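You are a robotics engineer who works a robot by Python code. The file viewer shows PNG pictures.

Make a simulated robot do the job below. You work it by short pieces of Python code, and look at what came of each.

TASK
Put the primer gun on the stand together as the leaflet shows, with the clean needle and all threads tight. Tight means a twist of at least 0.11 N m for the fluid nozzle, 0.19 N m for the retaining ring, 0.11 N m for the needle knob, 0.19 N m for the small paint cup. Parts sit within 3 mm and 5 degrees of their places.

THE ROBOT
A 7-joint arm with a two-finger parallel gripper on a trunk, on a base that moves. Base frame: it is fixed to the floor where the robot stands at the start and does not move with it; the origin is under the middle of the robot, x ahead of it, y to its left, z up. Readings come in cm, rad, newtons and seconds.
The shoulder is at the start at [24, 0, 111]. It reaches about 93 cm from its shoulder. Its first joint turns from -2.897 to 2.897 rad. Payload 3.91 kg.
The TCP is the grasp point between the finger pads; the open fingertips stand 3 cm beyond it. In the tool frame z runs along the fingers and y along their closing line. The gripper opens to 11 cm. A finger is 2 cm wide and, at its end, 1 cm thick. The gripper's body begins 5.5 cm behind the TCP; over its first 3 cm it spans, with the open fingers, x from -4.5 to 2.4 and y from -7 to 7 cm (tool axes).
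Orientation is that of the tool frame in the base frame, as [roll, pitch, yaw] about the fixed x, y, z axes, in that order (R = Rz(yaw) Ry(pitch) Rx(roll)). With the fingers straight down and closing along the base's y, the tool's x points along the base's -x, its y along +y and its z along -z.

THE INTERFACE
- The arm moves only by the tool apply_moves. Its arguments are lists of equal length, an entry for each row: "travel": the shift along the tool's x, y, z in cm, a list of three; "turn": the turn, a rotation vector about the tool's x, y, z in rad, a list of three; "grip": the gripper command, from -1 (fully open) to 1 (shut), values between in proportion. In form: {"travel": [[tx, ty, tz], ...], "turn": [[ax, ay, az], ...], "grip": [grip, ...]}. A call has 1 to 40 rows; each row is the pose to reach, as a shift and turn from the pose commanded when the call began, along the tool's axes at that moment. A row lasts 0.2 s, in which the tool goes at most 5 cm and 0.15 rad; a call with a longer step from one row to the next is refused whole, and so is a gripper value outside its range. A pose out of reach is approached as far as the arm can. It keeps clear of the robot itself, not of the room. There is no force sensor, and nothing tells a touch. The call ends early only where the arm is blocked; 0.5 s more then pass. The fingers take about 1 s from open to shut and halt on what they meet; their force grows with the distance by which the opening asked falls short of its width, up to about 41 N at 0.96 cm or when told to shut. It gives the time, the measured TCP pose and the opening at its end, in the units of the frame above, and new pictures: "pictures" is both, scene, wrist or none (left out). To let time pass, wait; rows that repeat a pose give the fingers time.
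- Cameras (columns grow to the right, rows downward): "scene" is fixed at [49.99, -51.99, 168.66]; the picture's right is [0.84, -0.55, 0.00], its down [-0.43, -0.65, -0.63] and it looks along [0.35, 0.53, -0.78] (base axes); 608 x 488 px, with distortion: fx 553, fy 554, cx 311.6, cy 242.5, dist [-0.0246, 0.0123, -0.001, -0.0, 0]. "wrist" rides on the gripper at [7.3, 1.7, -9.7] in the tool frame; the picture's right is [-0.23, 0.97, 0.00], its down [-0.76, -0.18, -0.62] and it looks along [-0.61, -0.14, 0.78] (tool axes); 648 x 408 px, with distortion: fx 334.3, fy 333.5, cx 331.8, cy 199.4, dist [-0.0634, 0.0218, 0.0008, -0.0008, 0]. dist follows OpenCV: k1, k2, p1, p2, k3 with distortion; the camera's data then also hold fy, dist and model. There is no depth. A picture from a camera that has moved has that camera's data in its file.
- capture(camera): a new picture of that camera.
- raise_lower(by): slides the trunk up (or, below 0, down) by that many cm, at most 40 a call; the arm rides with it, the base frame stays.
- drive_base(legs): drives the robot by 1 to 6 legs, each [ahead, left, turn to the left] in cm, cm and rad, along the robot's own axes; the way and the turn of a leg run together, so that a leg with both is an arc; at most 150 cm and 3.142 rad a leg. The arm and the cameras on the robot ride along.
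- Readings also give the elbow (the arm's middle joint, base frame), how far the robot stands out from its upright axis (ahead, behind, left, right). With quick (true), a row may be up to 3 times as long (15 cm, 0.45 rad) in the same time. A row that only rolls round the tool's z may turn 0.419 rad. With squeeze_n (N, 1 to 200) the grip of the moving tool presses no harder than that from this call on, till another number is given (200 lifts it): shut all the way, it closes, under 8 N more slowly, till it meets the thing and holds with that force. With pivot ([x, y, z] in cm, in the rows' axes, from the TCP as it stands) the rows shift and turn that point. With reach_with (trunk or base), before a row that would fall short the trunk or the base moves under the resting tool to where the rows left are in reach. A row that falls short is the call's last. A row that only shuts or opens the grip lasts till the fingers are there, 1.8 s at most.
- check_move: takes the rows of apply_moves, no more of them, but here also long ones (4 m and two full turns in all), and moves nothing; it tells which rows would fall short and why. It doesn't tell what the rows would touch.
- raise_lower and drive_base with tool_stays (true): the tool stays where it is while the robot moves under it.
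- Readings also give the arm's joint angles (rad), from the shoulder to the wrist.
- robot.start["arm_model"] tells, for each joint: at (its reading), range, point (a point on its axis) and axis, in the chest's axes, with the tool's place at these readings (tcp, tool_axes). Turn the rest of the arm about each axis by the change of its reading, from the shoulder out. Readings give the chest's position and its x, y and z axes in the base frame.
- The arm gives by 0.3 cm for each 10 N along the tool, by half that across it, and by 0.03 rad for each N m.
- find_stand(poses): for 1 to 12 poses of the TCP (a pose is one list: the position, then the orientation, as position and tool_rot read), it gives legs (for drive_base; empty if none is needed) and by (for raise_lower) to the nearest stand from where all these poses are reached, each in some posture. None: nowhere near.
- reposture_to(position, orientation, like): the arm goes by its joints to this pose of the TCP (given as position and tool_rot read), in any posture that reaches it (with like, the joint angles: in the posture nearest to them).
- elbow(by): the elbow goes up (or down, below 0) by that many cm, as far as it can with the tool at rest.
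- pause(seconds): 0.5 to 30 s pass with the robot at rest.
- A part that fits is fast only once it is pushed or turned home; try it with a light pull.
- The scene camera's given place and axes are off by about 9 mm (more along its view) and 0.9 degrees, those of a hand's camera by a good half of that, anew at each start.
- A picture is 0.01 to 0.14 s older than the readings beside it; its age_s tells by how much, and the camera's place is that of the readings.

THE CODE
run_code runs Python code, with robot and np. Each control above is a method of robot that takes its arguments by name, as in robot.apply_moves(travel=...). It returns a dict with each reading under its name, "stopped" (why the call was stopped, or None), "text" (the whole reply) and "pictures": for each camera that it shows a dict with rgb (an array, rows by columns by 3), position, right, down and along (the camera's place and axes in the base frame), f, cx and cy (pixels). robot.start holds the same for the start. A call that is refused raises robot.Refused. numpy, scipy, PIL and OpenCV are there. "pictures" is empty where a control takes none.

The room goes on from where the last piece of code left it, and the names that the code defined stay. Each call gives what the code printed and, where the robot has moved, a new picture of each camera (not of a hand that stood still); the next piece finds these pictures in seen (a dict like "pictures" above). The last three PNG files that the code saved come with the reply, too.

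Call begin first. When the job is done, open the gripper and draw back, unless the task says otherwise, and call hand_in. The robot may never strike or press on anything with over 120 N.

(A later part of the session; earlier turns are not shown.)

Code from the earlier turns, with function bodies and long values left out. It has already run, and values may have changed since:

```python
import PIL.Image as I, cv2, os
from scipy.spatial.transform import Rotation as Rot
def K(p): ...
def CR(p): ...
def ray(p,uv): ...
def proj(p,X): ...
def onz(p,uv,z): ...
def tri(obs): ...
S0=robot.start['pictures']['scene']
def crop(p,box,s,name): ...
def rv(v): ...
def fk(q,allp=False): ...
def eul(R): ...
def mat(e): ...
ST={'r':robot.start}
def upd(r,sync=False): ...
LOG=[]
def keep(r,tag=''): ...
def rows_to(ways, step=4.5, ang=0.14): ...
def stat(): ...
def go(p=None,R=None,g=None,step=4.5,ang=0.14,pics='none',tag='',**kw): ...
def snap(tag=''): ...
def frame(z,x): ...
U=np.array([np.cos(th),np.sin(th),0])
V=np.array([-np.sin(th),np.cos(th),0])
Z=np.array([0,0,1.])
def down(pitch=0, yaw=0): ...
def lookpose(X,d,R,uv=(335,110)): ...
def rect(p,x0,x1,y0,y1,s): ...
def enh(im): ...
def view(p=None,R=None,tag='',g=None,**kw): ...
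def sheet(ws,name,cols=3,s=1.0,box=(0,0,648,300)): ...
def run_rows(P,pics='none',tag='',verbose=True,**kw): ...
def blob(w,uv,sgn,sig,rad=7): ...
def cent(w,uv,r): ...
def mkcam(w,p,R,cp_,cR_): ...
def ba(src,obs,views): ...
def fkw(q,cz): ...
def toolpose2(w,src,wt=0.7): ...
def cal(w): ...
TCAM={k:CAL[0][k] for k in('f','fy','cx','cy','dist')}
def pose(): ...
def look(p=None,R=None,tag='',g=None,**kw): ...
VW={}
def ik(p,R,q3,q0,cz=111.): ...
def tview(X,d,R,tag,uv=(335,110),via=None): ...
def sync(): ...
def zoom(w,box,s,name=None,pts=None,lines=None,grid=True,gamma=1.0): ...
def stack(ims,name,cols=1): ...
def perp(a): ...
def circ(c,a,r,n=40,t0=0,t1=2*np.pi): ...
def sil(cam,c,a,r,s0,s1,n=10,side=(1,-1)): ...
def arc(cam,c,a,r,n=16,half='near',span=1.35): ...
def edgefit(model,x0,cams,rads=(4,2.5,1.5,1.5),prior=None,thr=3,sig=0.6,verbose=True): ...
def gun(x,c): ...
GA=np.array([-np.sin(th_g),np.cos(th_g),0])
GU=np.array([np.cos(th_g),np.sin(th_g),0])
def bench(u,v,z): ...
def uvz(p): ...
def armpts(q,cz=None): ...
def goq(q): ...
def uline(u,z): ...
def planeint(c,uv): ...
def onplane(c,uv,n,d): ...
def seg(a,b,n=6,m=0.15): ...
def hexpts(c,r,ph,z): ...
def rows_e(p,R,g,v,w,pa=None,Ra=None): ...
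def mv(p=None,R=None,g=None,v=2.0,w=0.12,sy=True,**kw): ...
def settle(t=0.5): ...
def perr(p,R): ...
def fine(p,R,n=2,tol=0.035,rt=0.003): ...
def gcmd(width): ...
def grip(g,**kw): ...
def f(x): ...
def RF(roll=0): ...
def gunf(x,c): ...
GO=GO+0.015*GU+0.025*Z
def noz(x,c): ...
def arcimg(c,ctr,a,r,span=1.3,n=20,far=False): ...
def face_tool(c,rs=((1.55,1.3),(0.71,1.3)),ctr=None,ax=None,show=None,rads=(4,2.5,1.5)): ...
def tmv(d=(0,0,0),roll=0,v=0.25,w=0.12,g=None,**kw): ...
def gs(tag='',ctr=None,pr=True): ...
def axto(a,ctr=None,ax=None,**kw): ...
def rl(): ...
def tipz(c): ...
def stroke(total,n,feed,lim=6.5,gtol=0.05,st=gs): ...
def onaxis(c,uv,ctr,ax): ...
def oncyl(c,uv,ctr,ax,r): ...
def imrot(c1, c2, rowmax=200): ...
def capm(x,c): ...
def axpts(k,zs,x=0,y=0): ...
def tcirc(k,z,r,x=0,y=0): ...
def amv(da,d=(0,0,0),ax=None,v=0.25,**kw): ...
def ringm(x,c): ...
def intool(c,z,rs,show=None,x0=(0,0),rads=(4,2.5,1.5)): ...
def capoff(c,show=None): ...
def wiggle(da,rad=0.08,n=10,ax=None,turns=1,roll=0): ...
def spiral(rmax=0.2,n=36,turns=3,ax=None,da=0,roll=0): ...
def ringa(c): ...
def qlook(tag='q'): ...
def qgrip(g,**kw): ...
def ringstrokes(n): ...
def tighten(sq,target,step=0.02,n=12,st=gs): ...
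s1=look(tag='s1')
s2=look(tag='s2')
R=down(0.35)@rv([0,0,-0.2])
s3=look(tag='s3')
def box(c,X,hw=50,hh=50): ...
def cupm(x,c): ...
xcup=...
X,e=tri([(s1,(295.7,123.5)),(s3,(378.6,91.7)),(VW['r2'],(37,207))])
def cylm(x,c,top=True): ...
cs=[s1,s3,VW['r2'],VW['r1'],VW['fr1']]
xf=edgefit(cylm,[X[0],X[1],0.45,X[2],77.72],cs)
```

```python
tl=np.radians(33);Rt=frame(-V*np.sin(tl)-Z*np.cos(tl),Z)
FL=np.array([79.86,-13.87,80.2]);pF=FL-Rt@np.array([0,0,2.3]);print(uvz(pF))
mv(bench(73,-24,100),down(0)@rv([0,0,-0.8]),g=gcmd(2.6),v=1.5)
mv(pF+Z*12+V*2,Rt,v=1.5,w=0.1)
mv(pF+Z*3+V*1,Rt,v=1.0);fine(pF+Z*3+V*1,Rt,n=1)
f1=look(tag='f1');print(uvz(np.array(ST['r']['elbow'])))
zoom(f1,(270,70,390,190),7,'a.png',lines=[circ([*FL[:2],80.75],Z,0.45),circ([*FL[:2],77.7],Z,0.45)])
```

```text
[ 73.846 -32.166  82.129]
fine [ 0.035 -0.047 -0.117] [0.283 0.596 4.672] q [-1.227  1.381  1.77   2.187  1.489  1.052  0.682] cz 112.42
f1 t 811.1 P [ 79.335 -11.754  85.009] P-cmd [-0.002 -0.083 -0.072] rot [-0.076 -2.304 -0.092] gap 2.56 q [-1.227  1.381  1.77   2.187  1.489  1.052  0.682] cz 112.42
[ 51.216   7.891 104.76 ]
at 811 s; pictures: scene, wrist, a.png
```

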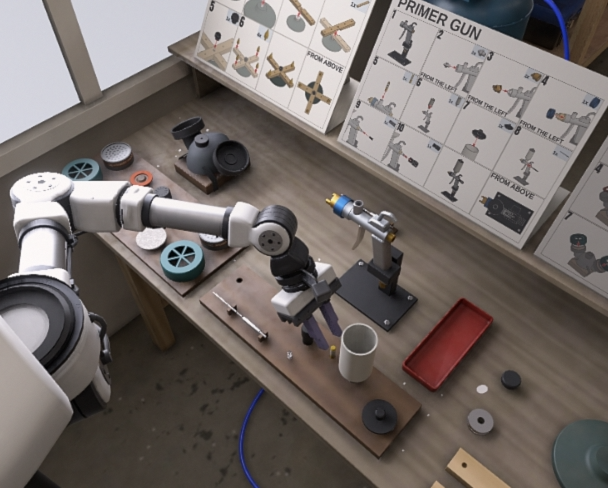

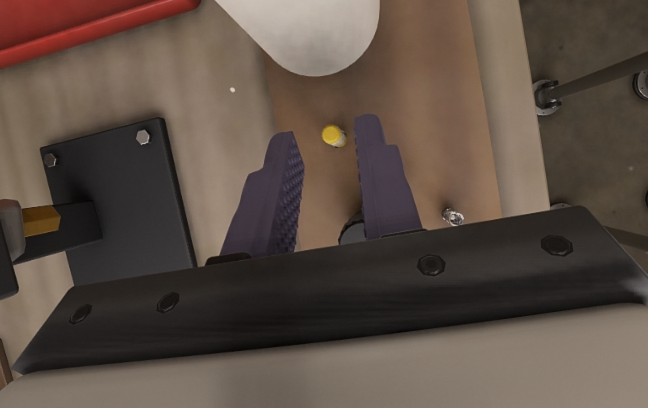

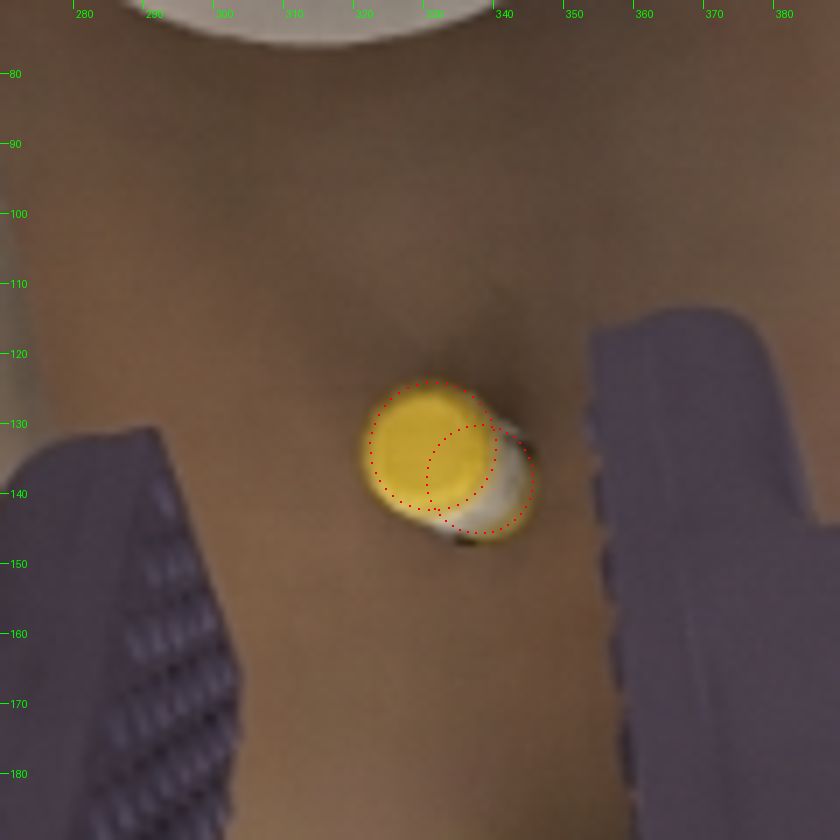

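```python
FL=FL+0.02*V+0.02*U;pF=FL-Rt@np.array([0,0,2.3])
mv(pF+Z*0.5,Rt,v=0.35);mv(pF,Rt,v=0.2);fine(pF,Rt,n=1)
f2=look(tag='f2')
def topm(x,c,z=80.6,r=0.48): return [circ([x[0],x[1],z],Z,r,30)]
x=edgefit(topm,FL[:2],[f2]);t=f2['R'].T@(np.array([*x,80.2])-f2['P']);print(t)
if abs(t[1])>0.06: tmv([0,t[1],0]);f2=look(tag='f2')
grip(1,squeeze_n=15);f3=look(tag='f3')
mv(ST['cp']+Z*2,sy=False,v=0.2);f4=look(tag='f4')
stack([zoom(k,(290,110,370,190),7) for k in (f2,f3,f4)],'a.png',3)
```

```text
fine [-0.002 -0.005  0.008] [3.563 4.157 5.892] q [-1.201  1.349  1.831  2.161  1.552  1.016  0.674] cz 112.42
f2 t 816.5 P [ 79.563 -12.643  82.159] P-cmd [ 0.006 -0.063  0.028] rot [ 2.392 -1.668 -2.917] gap 2.56 q [-1.201  1.349  1.831  2.161  1.552  1.016  0.674] cz 112.42
fit [ 79.793 -13.837] med 0.24596870874097815 n 19 / 30
[-0.039  0.077  2.304]
f2 t 817.5 P [ 79.474 -12.618  82.128] P-cmd [-0.008 -0.019 -0.003] rot [ 2.699 -0.788 -4.254] gap 2.56 q [-1.204  1.349  1.833  2.164  1.553  1.014  0.672] cz 112.42
gap 0.8
f3 t 820.6 P [ 79.521 -12.597  82.146] P-cmd [0.038 0.002 0.015] rot [ 1.21  -0.699 -0.464] gap 0.8 q [-1.203  1.349  1.831  2.162  1.55   1.016  0.677] cz 112.42
f4 t 823.8 P [ 79.499 -12.636  84.131] P-cmd [ 0.017 -0.037 -0.   ] rot [ 1.106 -1.146  0.58 ] gap 0.8 q [-1.203  1.374  1.791  2.183  1.517  1.035  0.66 ] cz 112.42
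at 824 s; pictures: scene, wrist, a.png
```

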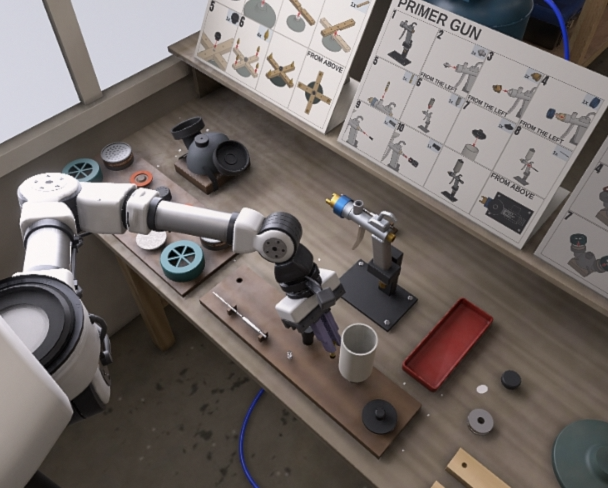

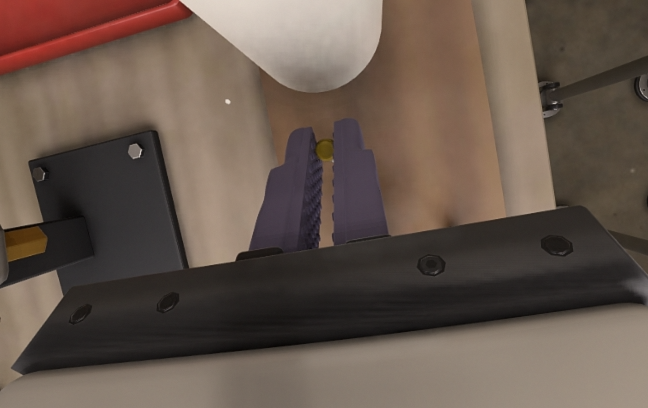

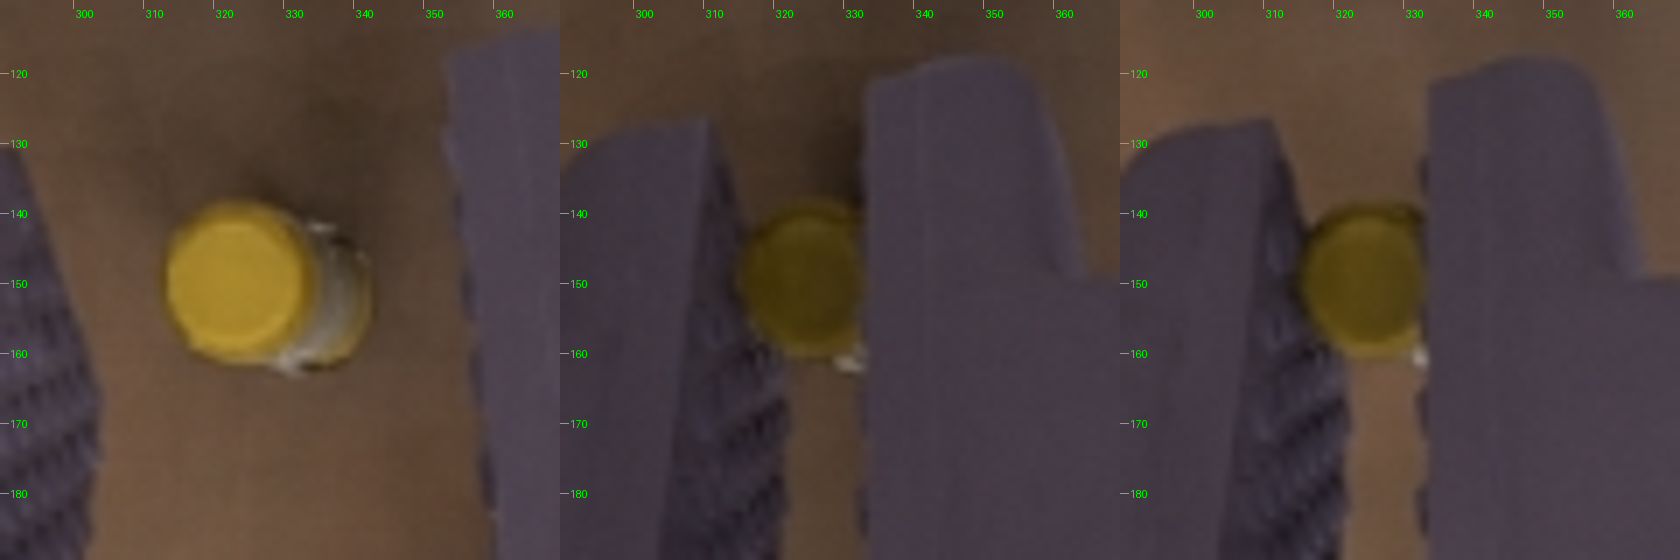

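```python
ft=f3['R'].T@(onz(f3,(325,149.6),80.72)-f3['P']);fd=f3['R'].T@(-Z);print(ft,fd)
PORT=GO-GA*3.23+Z*3.13
mv(ST['cp']+Z*4+V*1,v=1.0);mv(bench(74,-24,100),Rt,v=2);mv(bench(78,-20,108),Rt,v=2)
Rg=frame(-GA*np.sin(tl)-Z*np.cos(tl),Z)
def fpose(top): return top-Rg@ft
mv(fpose(PORT+Z*5.5+GA*2.0),Rg,v=1.5);fine(fpose(PORT+Z*5.5+GA*2.0),Rg,n=1)
f5=look(tag='f5');sc=robot.capture(camera='scene')['pictures']['scene']
zoom(f5,(280,60,400,180),7,'a.png',lines=[circ(PORT,Z,0.8),circ(PORT,Z,0.6)]);zoom(sc,(310,150,390,230),10,'b.png')
```

```text
[ 0.276 -0.049  1.875] [-0.542 -0.003  0.841]
fine [-0.07  -0.012  0.092] [0.768 3.886 7.147] q [-1.023  1.628  1.349  1.545  1.031  1.484  0.99 ] cz 112.42
f5 t 834.0 P [ 92.121   1.982 106.166] P-cmd [-0.063 -0.114 -0.023] rot [ 1.005  1.869 -4.812] gap 0.8 q [-1.023  1.628  1.349  1.546  1.031  1.484  0.99 ] cz 112.42
at 834 s; pictures: scene, wrist, a.png, b.png
```

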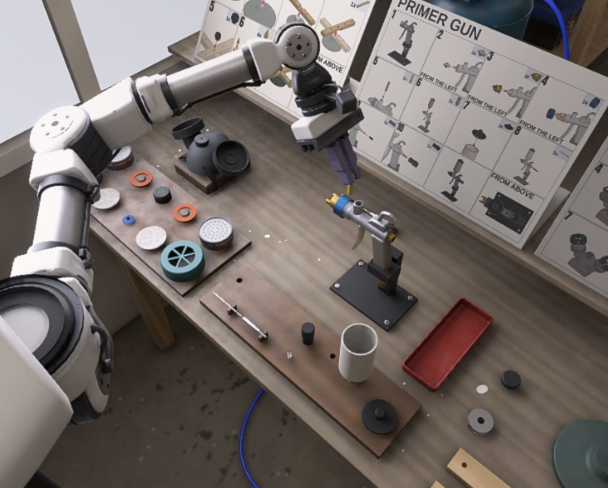

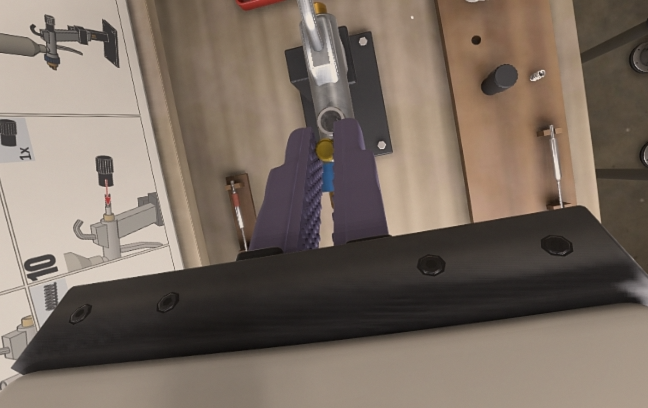

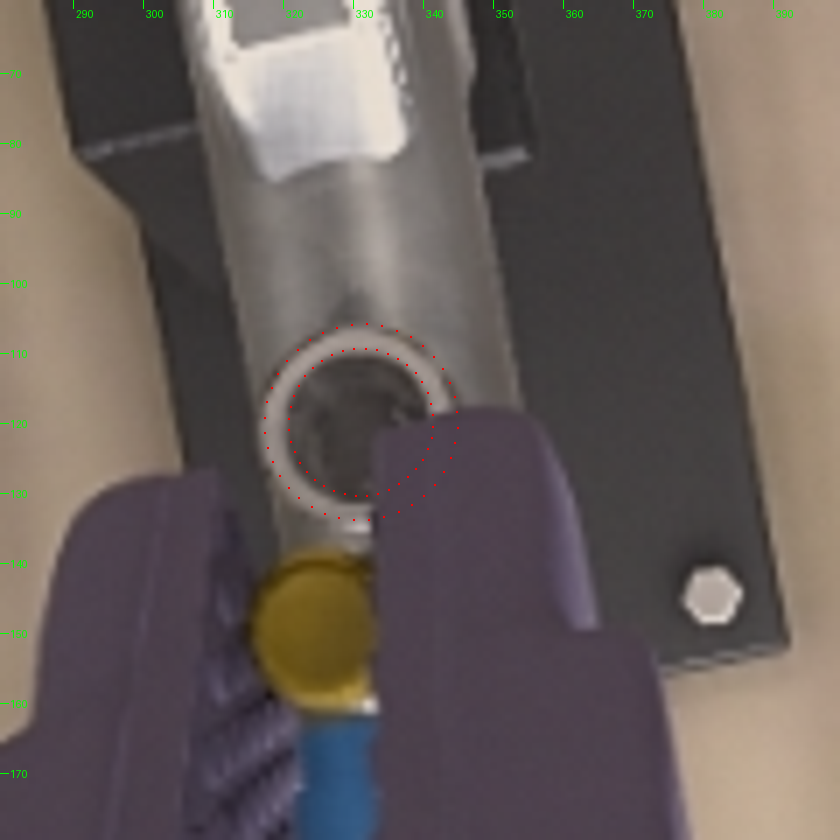

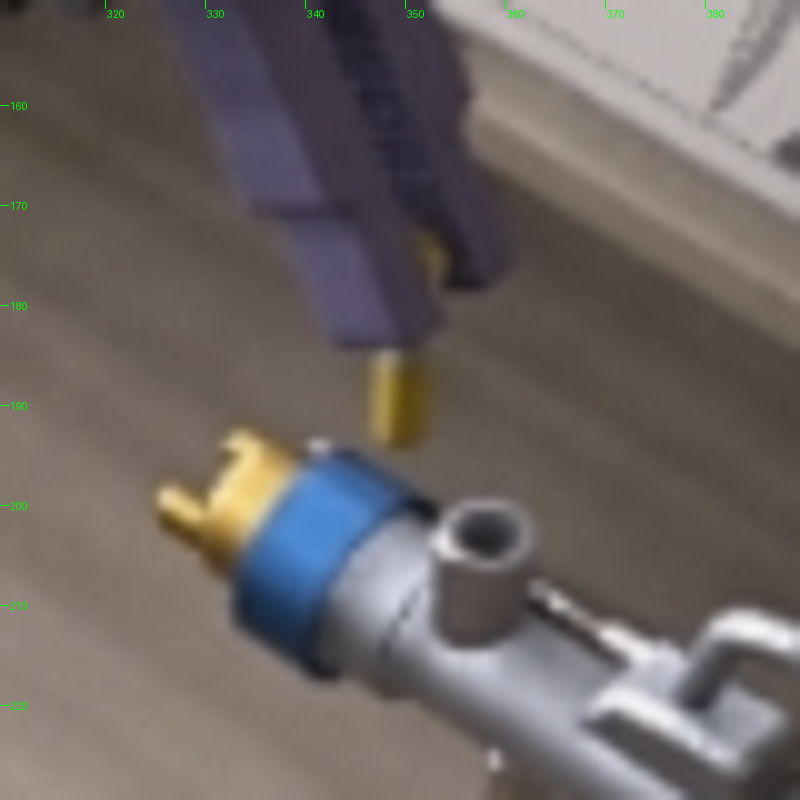

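```python
def portm(x,c):
    o=np.array([x[0],x[1],PORT[2]]);t=np.linspace(0,1,24)[:,None]
    L=[]
    for r in (0.6,0.79):
        pts=circ(o,Z,r,36);u=proj(c,circ(PORT,Z,r,36));keep_=~((u[:,0]>330)&(u[:,1]>115));idx=np.where(keep_)[0]
        s0=np.where(~keep_)[0][-1]+1 if (~keep_).any() and keep_[0] and keep_[-1] else 0
        idx=np.roll(np.arange(36),-s0);idx=idx[keep_[idx]];L.append(pts[idx])
    return L
x=edgefit(portm,PORT[:2],[f5]);PT=np.array([*x,PORT[2]]);print(PT-PORT)
top=f5['P']+f5['R']@ft;dn=f5['R']@fd;off=np.array([357.7,202.7])-proj(S0,PORT)[0];print(off,dn)
for L in (0,3.6,4,4.4,4.8): print(L,proj(S0,top+dn*L)[0]+off)
```

```text
fit [93.114 -1.07 ] med 0.13758662584161294 n 47 / 47
[0.039 0.045 0.   ]
[-0.466  3.963] [-0.    -0.001 -1.   ]
0 [350.265 174.004]
3.6 [349.129 189.396]
4 [349.007 191.05 ]
4.4 [348.886 192.694]
4.8 [348.765 194.328]
at 834 s; pictures: none, as the robot has not moved
```

```python
d=PT-top;d[2]=-0.6
mv(ST['cp']+d,sy=False,v=0.3);settle()
def zs(tag='',pt=None,ctr=None,pr=True):
    pt=ft if pt is None else pt;ctr=PT if ctr is None else ctr
    P,R=pose();X=P+R@pt-ctr;C=ST['cp']+ST['cR']@pt-ctr;w=Rot.from_matrix(ST['cR'].T@R).as_rotvec()
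    if pr: print('%s cmd h %.2f | h %.3f u %.3f a %.3f | lag %.3f | rlag %s q7 %.3f gap %.2f cz %.2f'%(tag,C[2],X[2],X@GU,X@GA,X[2]-C[2],np.round(w*1000,1),ST['q'][6],ST['r']['finger_gap'],ST['r']['chest position'][2]))
    return X[2],X[2]-C[2]
h0,l0=zs('above')
for k in range(16):
    amv(-0.2,ax=Z,v=0.1);settle();h,l=zs(str(k))
    if l-l0>0.17 or h<1.8: break
f6=look(tag='f6');sc=robot.capture(camera='scene')['pictures']['scene']
stack([zoom(f6,(280,100,380,200),7),zoom(sc,(320,160,390,230),10)],'a.png',2)
```

```text
above cmd h 4.99 | h 4.926 u -0.015 a 0.024 | lag -0.066 | rlag [-0.3  1.7 -5.3] q7 0.958 gap 0.80 cz 112.42
0 cmd h 4.79 | h 4.800 u -0.019 a -0.031 | lag 0.009 | rlag [-0.4  2.5 -3.9] q7 0.960 gap 0.80 cz 112.42
1 cmd h 4.59 | h 4.500 u -0.000 a -0.026 | lag -0.092 | rlag [ 0.2  1.8 -4.3] q7 0.960 gap 0.80 cz 112.42
2 cmd h 4.39 | h 4.285 u 0.026 a 0.061 | lag -0.106 | rlag [ 1.1  3.2 -6.3] q7 0.962 gap 0.80 cz 112.42
3 cmd h 4.19 | h 4.148 u 0.016 a 0.030 | lag -0.043 | rlag [ 0.6  3.  -5.9] q7 0.962 gap 0.80 cz 112.42
4 cmd h 3.99 | h 3.933 u -0.043 a 0.048 | lag -0.058 | rlag [ 0.6  2.5 -5. ] q7 0.963 gap 0.80 cz 112.42
5 cmd h 3.79 | h 3.748 u -0.007 a 0.150 | lag -0.043 | rlag [ 0.6  1.7 -7.7] q7 0.963 gap 0.80 cz 112.42
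6 cmd h 3.59 | h 3.511 u 0.007 a 0.038 | lag -0.080 | rlag [ 1.2  2.5 -5.3] q7 0.965 gap 0.80 cz 112.42
7 cmd h 3.39 | h 3.334 u 0.045 a 0.050 | lag -0.057 | rlag [ 1.5  2.6 -6.3] q7 0.965 gap 0.80 cz 112.42
8 cmd h 3.19 | h 3.087 u 0.004 a 0.113 | lag -0.104 | rlag [ 0.9  1.5 -6.2] q7 0.967 gap 0.80 cz 112.42
9 cmd h 2.99 | h 2.891 u -0.014 a 0.052 | lag -0.100 | rlag [ 0.6  1.3 -4.2] q7 0.969 gap 0.80 cz 112.42
10 cmd h 2.79 | h 2.741 u 0.050 a 0.030 | lag -0.050 | rlag [ 1.3  3.6 -5.4] q7 0.969 gap 0.80 cz 112.42
11 cmd h 2.59 | h 2.728 u 0.016 a 0.016 | lag 0.137 | rlag [ 2.2  4.7 -4.3] q7 0.970 gap 0.80 cz 112.43
f6 t 854.4 P [ 92.757   0.13  103.335] P-cmd [-0.053 -0.11   0.146] rot [ 2.073  4.656 -4.427] gap 0.8 q [-1.005  1.592  1.386  1.58   1.07   1.428  0.97 ] cz 112.43
at 854 s; pictures: scene, wrist, a.png
```

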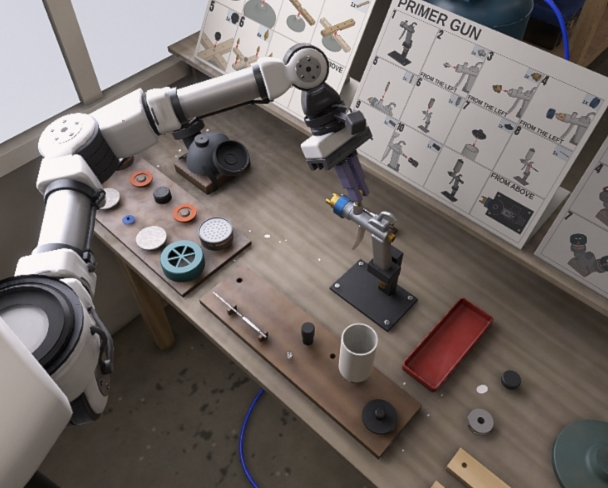

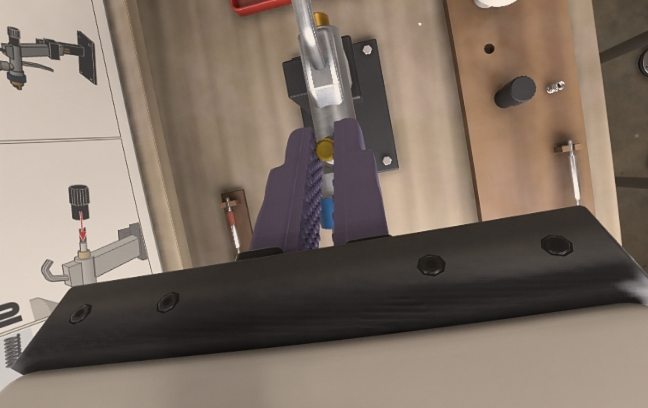

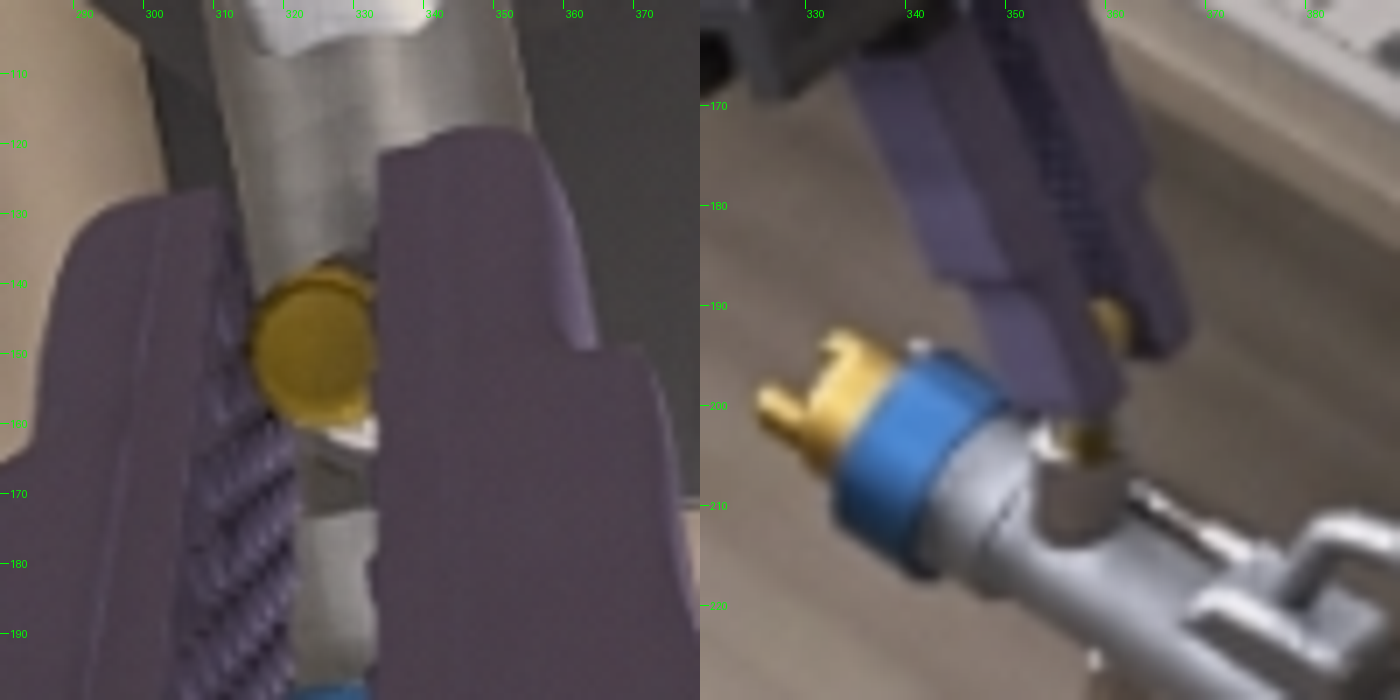

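```python
grip(1,squeeze_n=25)
for k in range(2):
    amv(-0.13,ax=Z,v=0.07);settle();zs('push')
f7=look(tag='f7')
amv(0.45,ax=Z,v=0.15);settle();zs('neutral')
for k in range(2):
    amv(0.08,ax=Z);settle();zs('pull')
f8=look(tag='f8')
stack([zoom(k,(295,120,355,180),9) for k in (f6,f7,f8)],'a.png',3)
```

```text
gap 0.8
push cmd h 2.46 | h 2.678 u 0.021 a 0.026 | lag 0.217 | rlag [ 1.9  5.5 -2.7] q7 0.972 gap 0.80 cz 112.43
push cmd h 2.33 | h 2.651 u 0.002 a 0.072 | lag 0.320 | rlag [ 3.3  8.4 -2.1] q7 0.974 gap 0.80 cz 112.40
f7 t 858.1 P [ 92.723   0.204 103.242] P-cmd [-0.087 -0.035  0.313] rot [ 3.302  8.436 -2.174] gap 0.8 q [-1.007  1.588  1.386  1.581  1.072  1.426  0.974] cz 112.39
neutral cmd h 2.78 | h 2.697 u -0.003 a 0.063 | lag -0.084 | rlag [ 1.9  2.9 -5. ] q7 0.969 gap 0.80 cz 112.38
pull cmd h 2.86 | h 2.740 u -0.048 a 0.062 | lag -0.121 | rlag [ 0.2  2.8 -5.2] q7 0.969 gap 0.80 cz 112.41
pull cmd h 2.94 | h 2.853 u 0.011 a 0.045 | lag -0.088 | rlag [ 2.   2.4 -3.9] q7 0.969 gap 0.80 cz 112.41
f8 t 862.1 P [ 92.753   0.17  103.454] P-cmd [-0.058 -0.07  -0.085] rot [ 1.609  2.197 -4.216] gap 0.8 q [-1.005  1.595  1.384  1.58   1.07   1.431  0.969] cz 112.41
at 862 s; pictures: scene, wrist, a.png
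```

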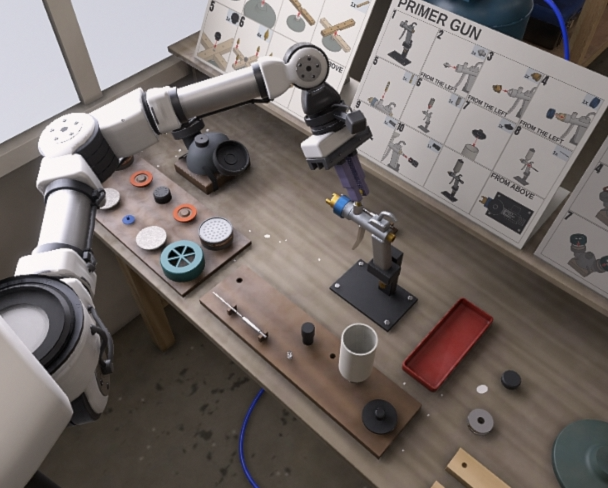

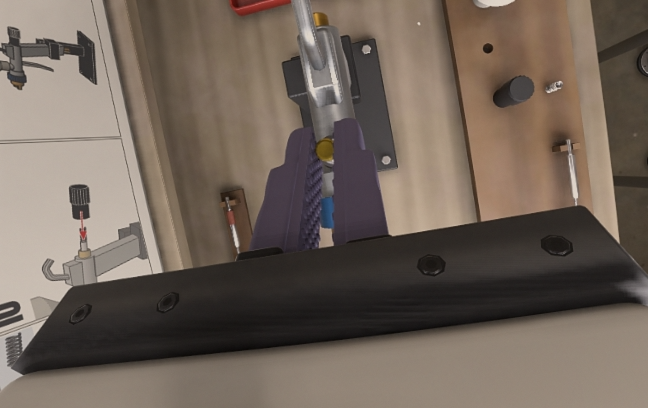

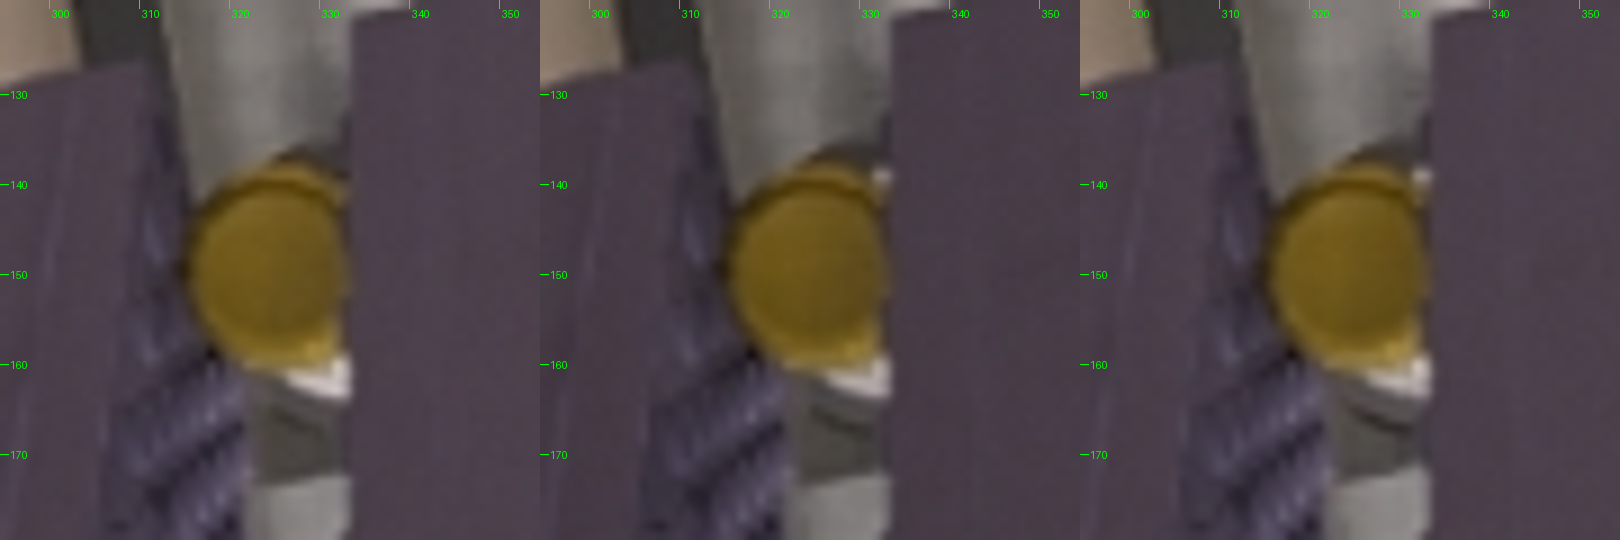

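```python
amv(-0.33,ax=Z,v=0.1);settle();zs('down')
L2=[w for w in LOG if w['tag']=='L2'][0];L4=[w for w in LOG if w['tag']=='L4'][0]
stack([I.fromarray(enh(rect(L,-2.5,2.0,2.5,8.5,170))) for L in (L2,L4)],'a.png',2)
I.fromarray(enh(rect(L2,-13.5,-6,3,9.5,150))).save('b.png')
```

```text
down cmd h 2.61 | h 2.752 u 0.014 a 0.140 | lag 0.141 | rlag [ 2.2  3.  -4.9] q7 0.970 gap 0.80 cz 112.42
at 864 s; pictures: scene, wrist, a.png, b.png
```

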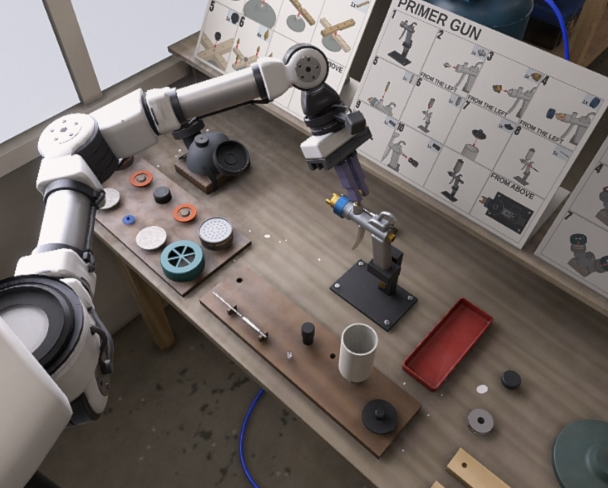

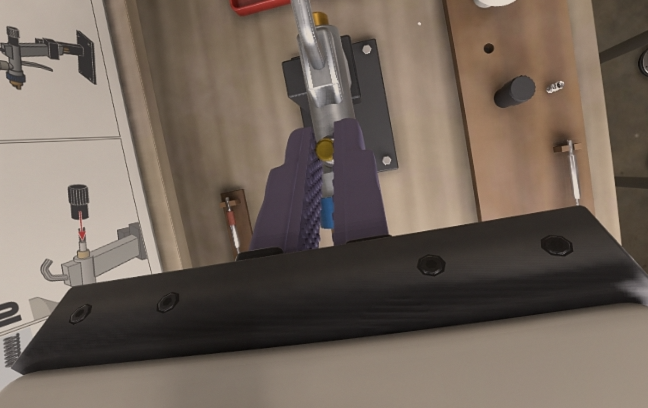

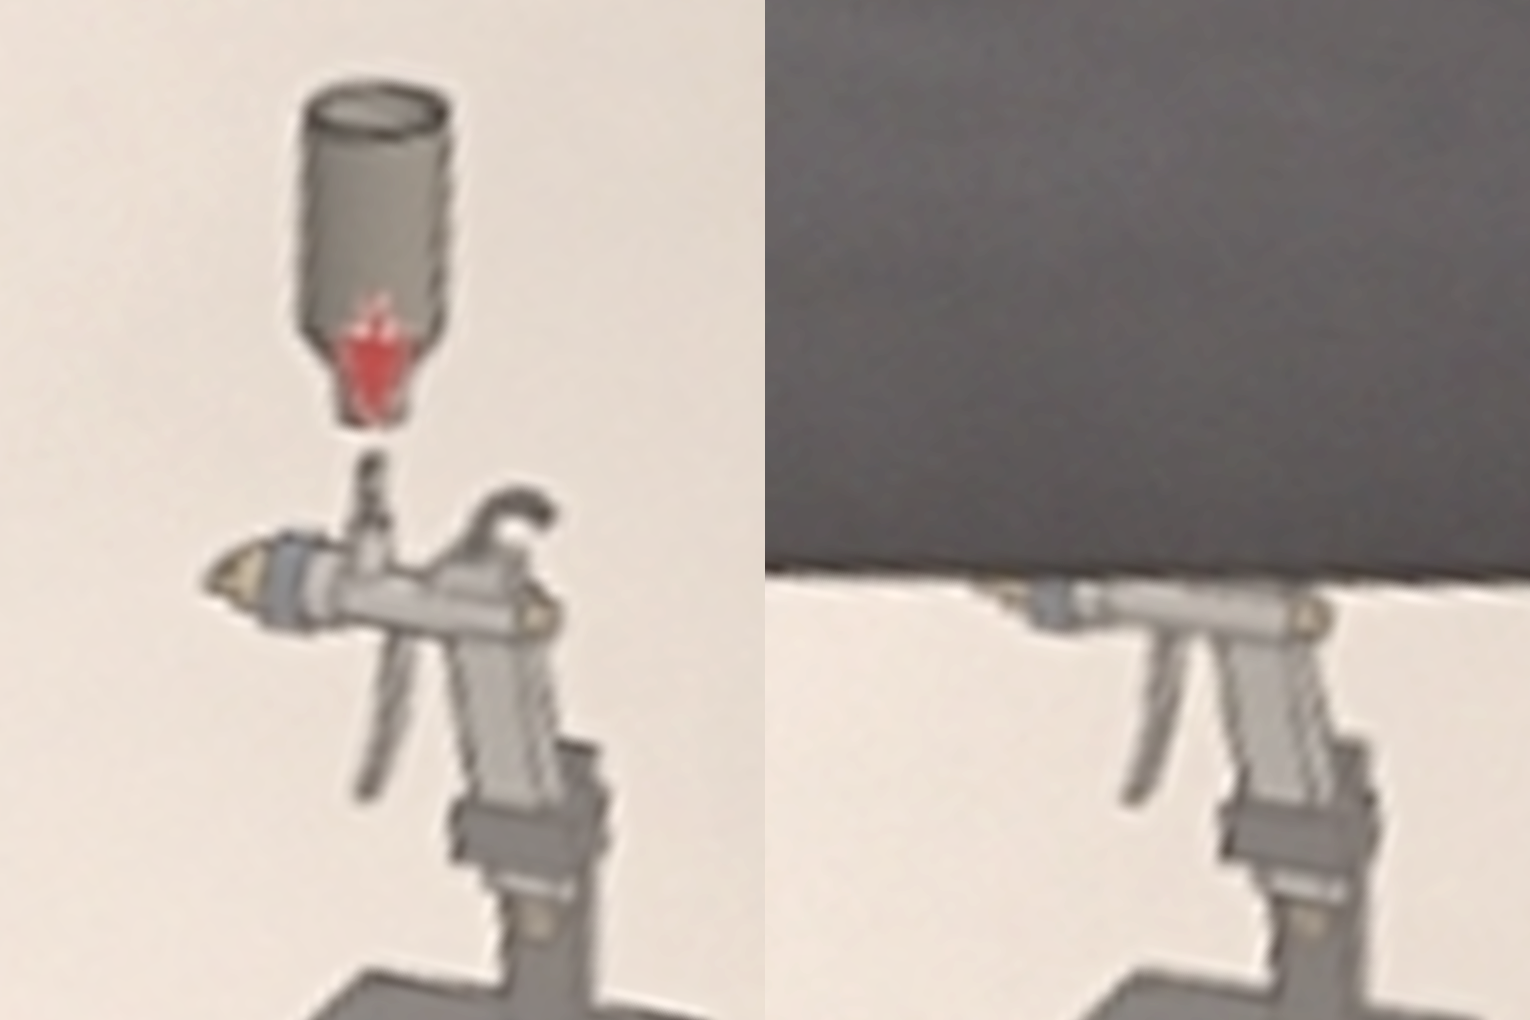

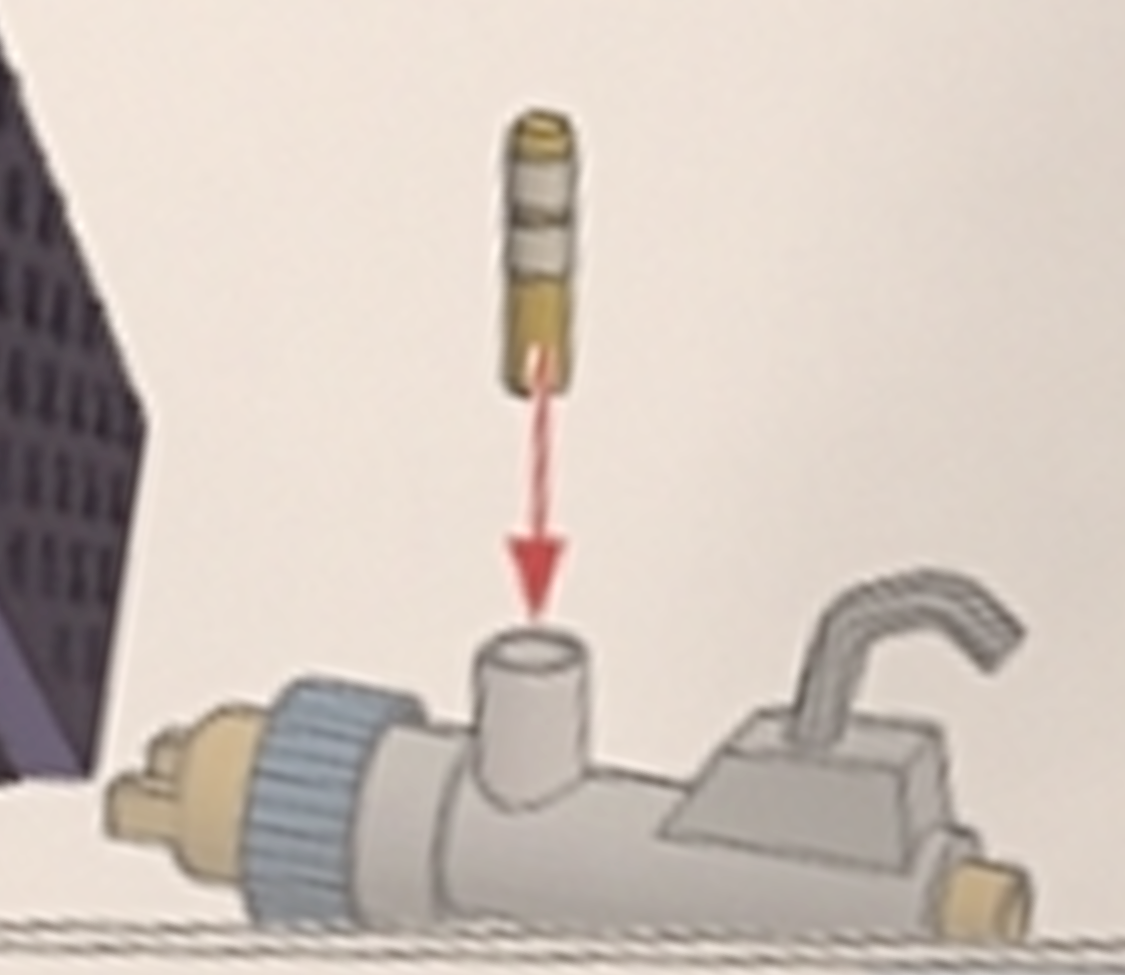

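```python
amv(0.08,ax=Z);settle();zs()
grip(gcmd(2.8));f9=look(tag='f9')
mv(ST['cp']+Z*3.0+GA*2,sy=False,v=0.5)
Rv=frame(-GA*np.sin(1.2)-Z*np.cos(1.2),Z)@rv([0,0,1.0])
mv(lookpose(PORT+Z*1.5,21,Rv),Rv,g=gcmd(6),v=1.2,w=0.08);f10=look(tag='f10')
FT=PT+Z*2.7
stack([zoom(f9,(290,110,370,190),8,lines=[circ(FT,Z,0.48),circ(PT,Z,0.8)]),zoom(f10,(285,65,385,160),7,lines=[circ(FT,Z,0.4),circ(PT,Z,0.8)])],'a.png',2)
```

```text
cmd h 2.69 | h 2.746 u 0.014 a 0.138 | lag 0.055 | rlag [ 2.2  3.  -5.7] q7 0.969 gap 0.80 cz 112.41
gap 2.83
f9 t 866.6 P [ 92.731   0.212 103.241] P-cmd [-0.079 -0.028 -0.048] rot [ 2.44   3.273 -4.92 ] gap 2.83 q [-1.007  1.592  1.386  1.581  1.072  1.428  0.97 ] cz 112.41
f10 t 873.3 P [ 90.214   6.528 104.51 ] P-cmd [ 0.1   -0.011 -0.069] rot [-4.662 -1.148  2.079] gap 6.03 q [-1.08   1.173  1.082  1.414  0.904  1.587  2.173] cz 112.85
at 873 s; pictures: scene, wrist, a.png
```

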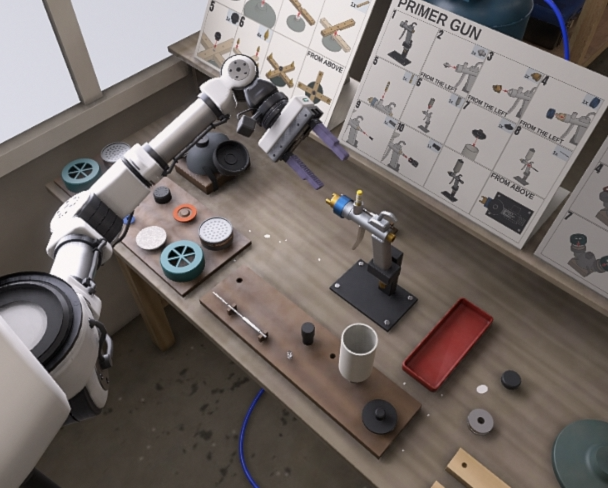

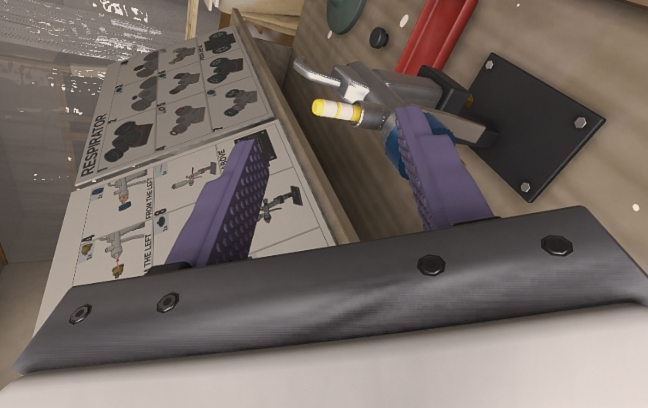

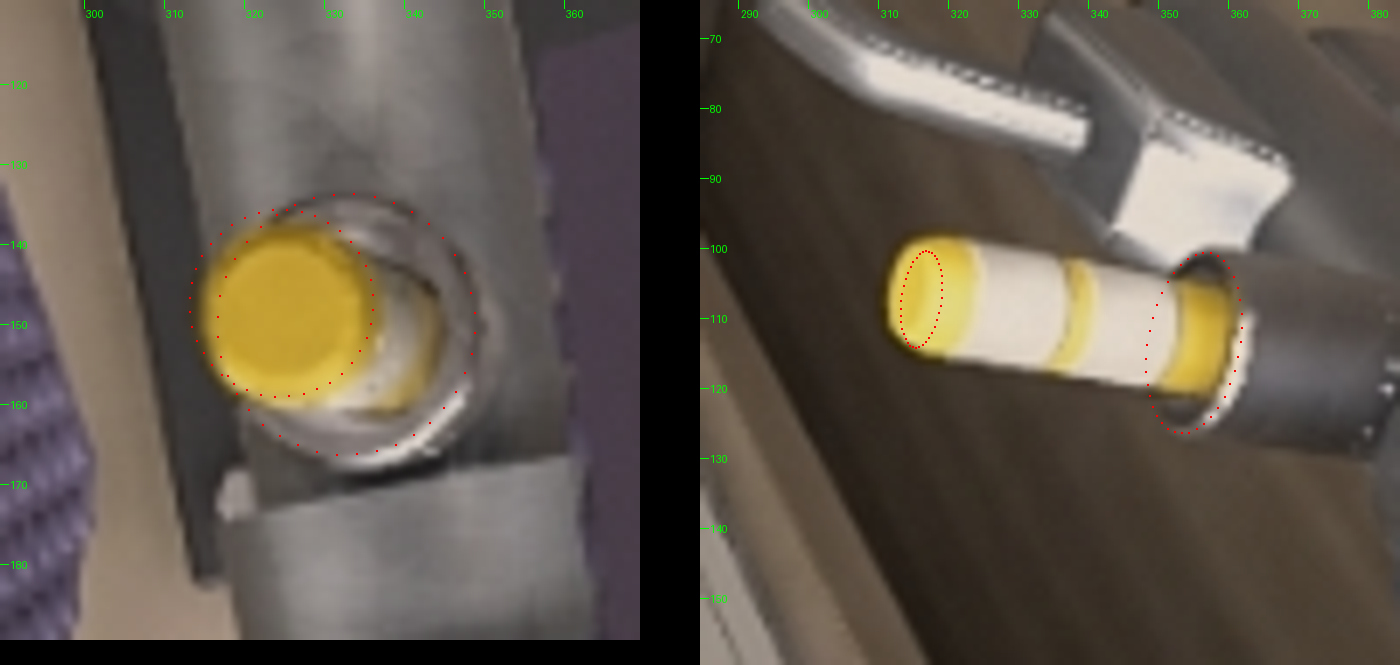

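```python
mv(bench(80,-14,108),down(0)@rv([0,0,-0.8]),g=gcmd(8.0),v=1.5)
Rc=down(0)@rv([0,0,-0.2]);CUP=np.array([80.82,-19.345,91.15])
mv(CUP+Z*12,Rc,v=2);mv(CUP+Z*4.5,Rc,v=1);fine(CUP+Z*4.5,Rc,n=1)
c1=look(tag='c1')
def rimm(x,c):
    o=np.array([x[0],x[1],x[2]]);return [circ(o,Z,x[3],36),arc(c,o,Z,2.9,14,'far',1.3),arc(c,o-Z*9.55,Z,2.9,14,'near',1.0)]+sil(c,o,Z,2.9,-8.5,-3,8)
x=edgefit(rimm,[*CUP,2.7],[c1],prior=lambda x:np.array([(x[2]-91.15)*20]))
zoom(c1,(230,0,430,230),4.5,'a.png',lines=rimm(x,c1))
```

```text
fine [-0.002  0.072  0.051] [-1.038 -4.001 -1.469] q [-0.705  1.728  1.557  2.154  1.435  1.494  1.497] cz 112.71
c1 t 884.2 P [ 80.818 -19.268  95.717] P-cmd [-0.052  0.042  0.143] rot [ 5.14  -6.312  4.816] gap 8.01 q [-0.705  1.728  1.557  2.154  1.435  1.494  1.497] cz 112.71
fit [ 80.814 -19.276  91.13    2.633] med 0.1101845162249998 n 78 / 81
at 884 s; pictures: scene, wrist, a.png
```

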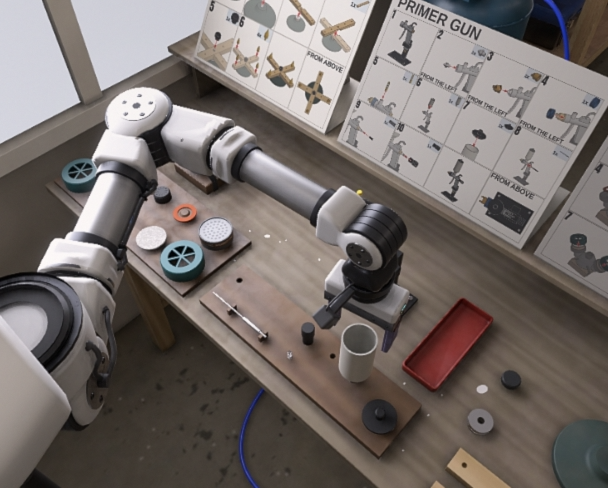

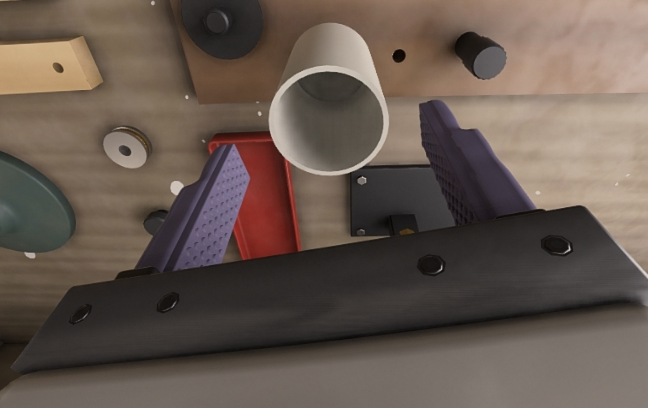

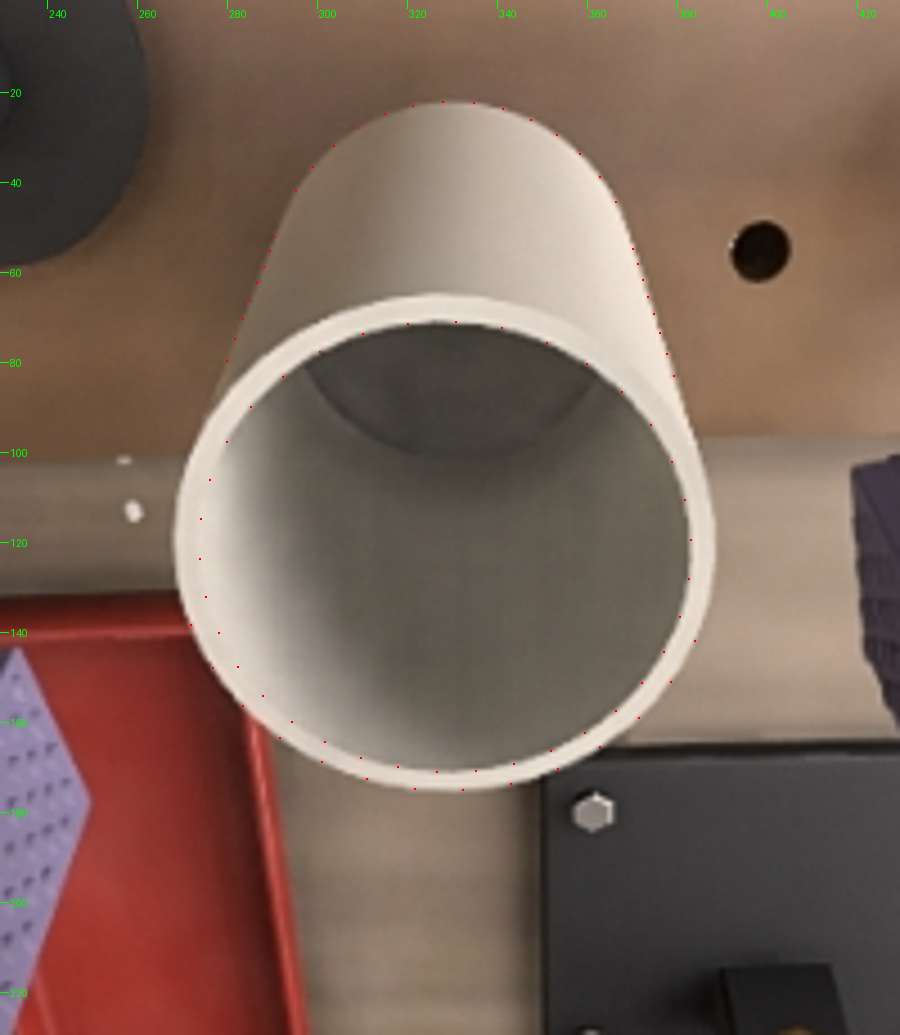

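```python
CUP=np.array([80.815,-19.295,91.14])
mv(CUP+Z*0.2,Rc,v=0.45);mv(CUP-Z*0.5,Rc,v=0.25);fine(CUP-Z*0.5,Rc,n=1)
def cupin(c,zr,show=None,tilt=True):
    T_=dict(TCAM);T_['rgb']=c['rgb']
    def mdl(x,c):
        ax=np.array([x[3],x[4],1.]);ax/=np.linalg.norm(ax);o=np.array([x[0],x[1],x[2]])
        return [arc(c,o,ax,2.633,20,'near',1.5),arc(c,o,ax,2.9,20,'near',0.9),arc(c,o+ax*9.55,ax,2.9,20,'near',1.2)]+sil(c,o,ax,2.9,5.5,9,10)
    x=edgefit(mdl,[0,0,zr,0,0],[T_],prior=lambda x:np.array([(x[2]-zr)*30]),verbose=False);print('cup in tool',x)
    if show: zoom(T_,(220,30,440,260),4.3,show,lines=mdl(x,T_))
    return x
c2=look(tag='c2');x=cupin(c2,c2['P'][2]-91.14);print(c2['R'].T@-Z)
if np.hypot(x[0],x[1])>0.07: tmv([x[0],x[1],0]);c2=look(tag='c2');x=cupin(c2,c2['P'][2]-91.14)
grip(1,squeeze_n=15);c3=look(tag='c3');x=cupin(c3,c3['P'][2]-91.14,'a.png');print(c3['R'].T@-Z)
```

```text
fine [ 0.041 -0.043 -0.135] [-1.658 -3.429 -2.505] q [-0.691  1.67   1.672  2.157  1.546  1.429  1.484] cz 112.71
c2 t 889.9 P [ 80.843 -19.345  90.506] P-cmd [-0.031  0.017 -0.046] rot [ 2.438  6.016 -3.3  ] gap 8.01 q [-0.691  1.67   1.672  2.157  1.546  1.429  1.484] cz 112.71
cup in tool [ 0.038  0.051 -0.632  0.001  0.004]
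[0.003 0.003 1.   ]
gap 5.64
c3 t 893.6 P [ 80.842 -19.345  90.507] P-cmd [-0.032  0.017 -0.046] rot [ 2.461  6.01  -3.305] gap 5.64 q [-0.691  1.67   1.672  2.157  1.546  1.429  1.484] cz 112.71
cup in tool [ 0.038 -0.027 -0.636  0.001  0.009]
[0.003 0.003 1.   ]
at 894 s; pictures: scene, wrist, a.png
```

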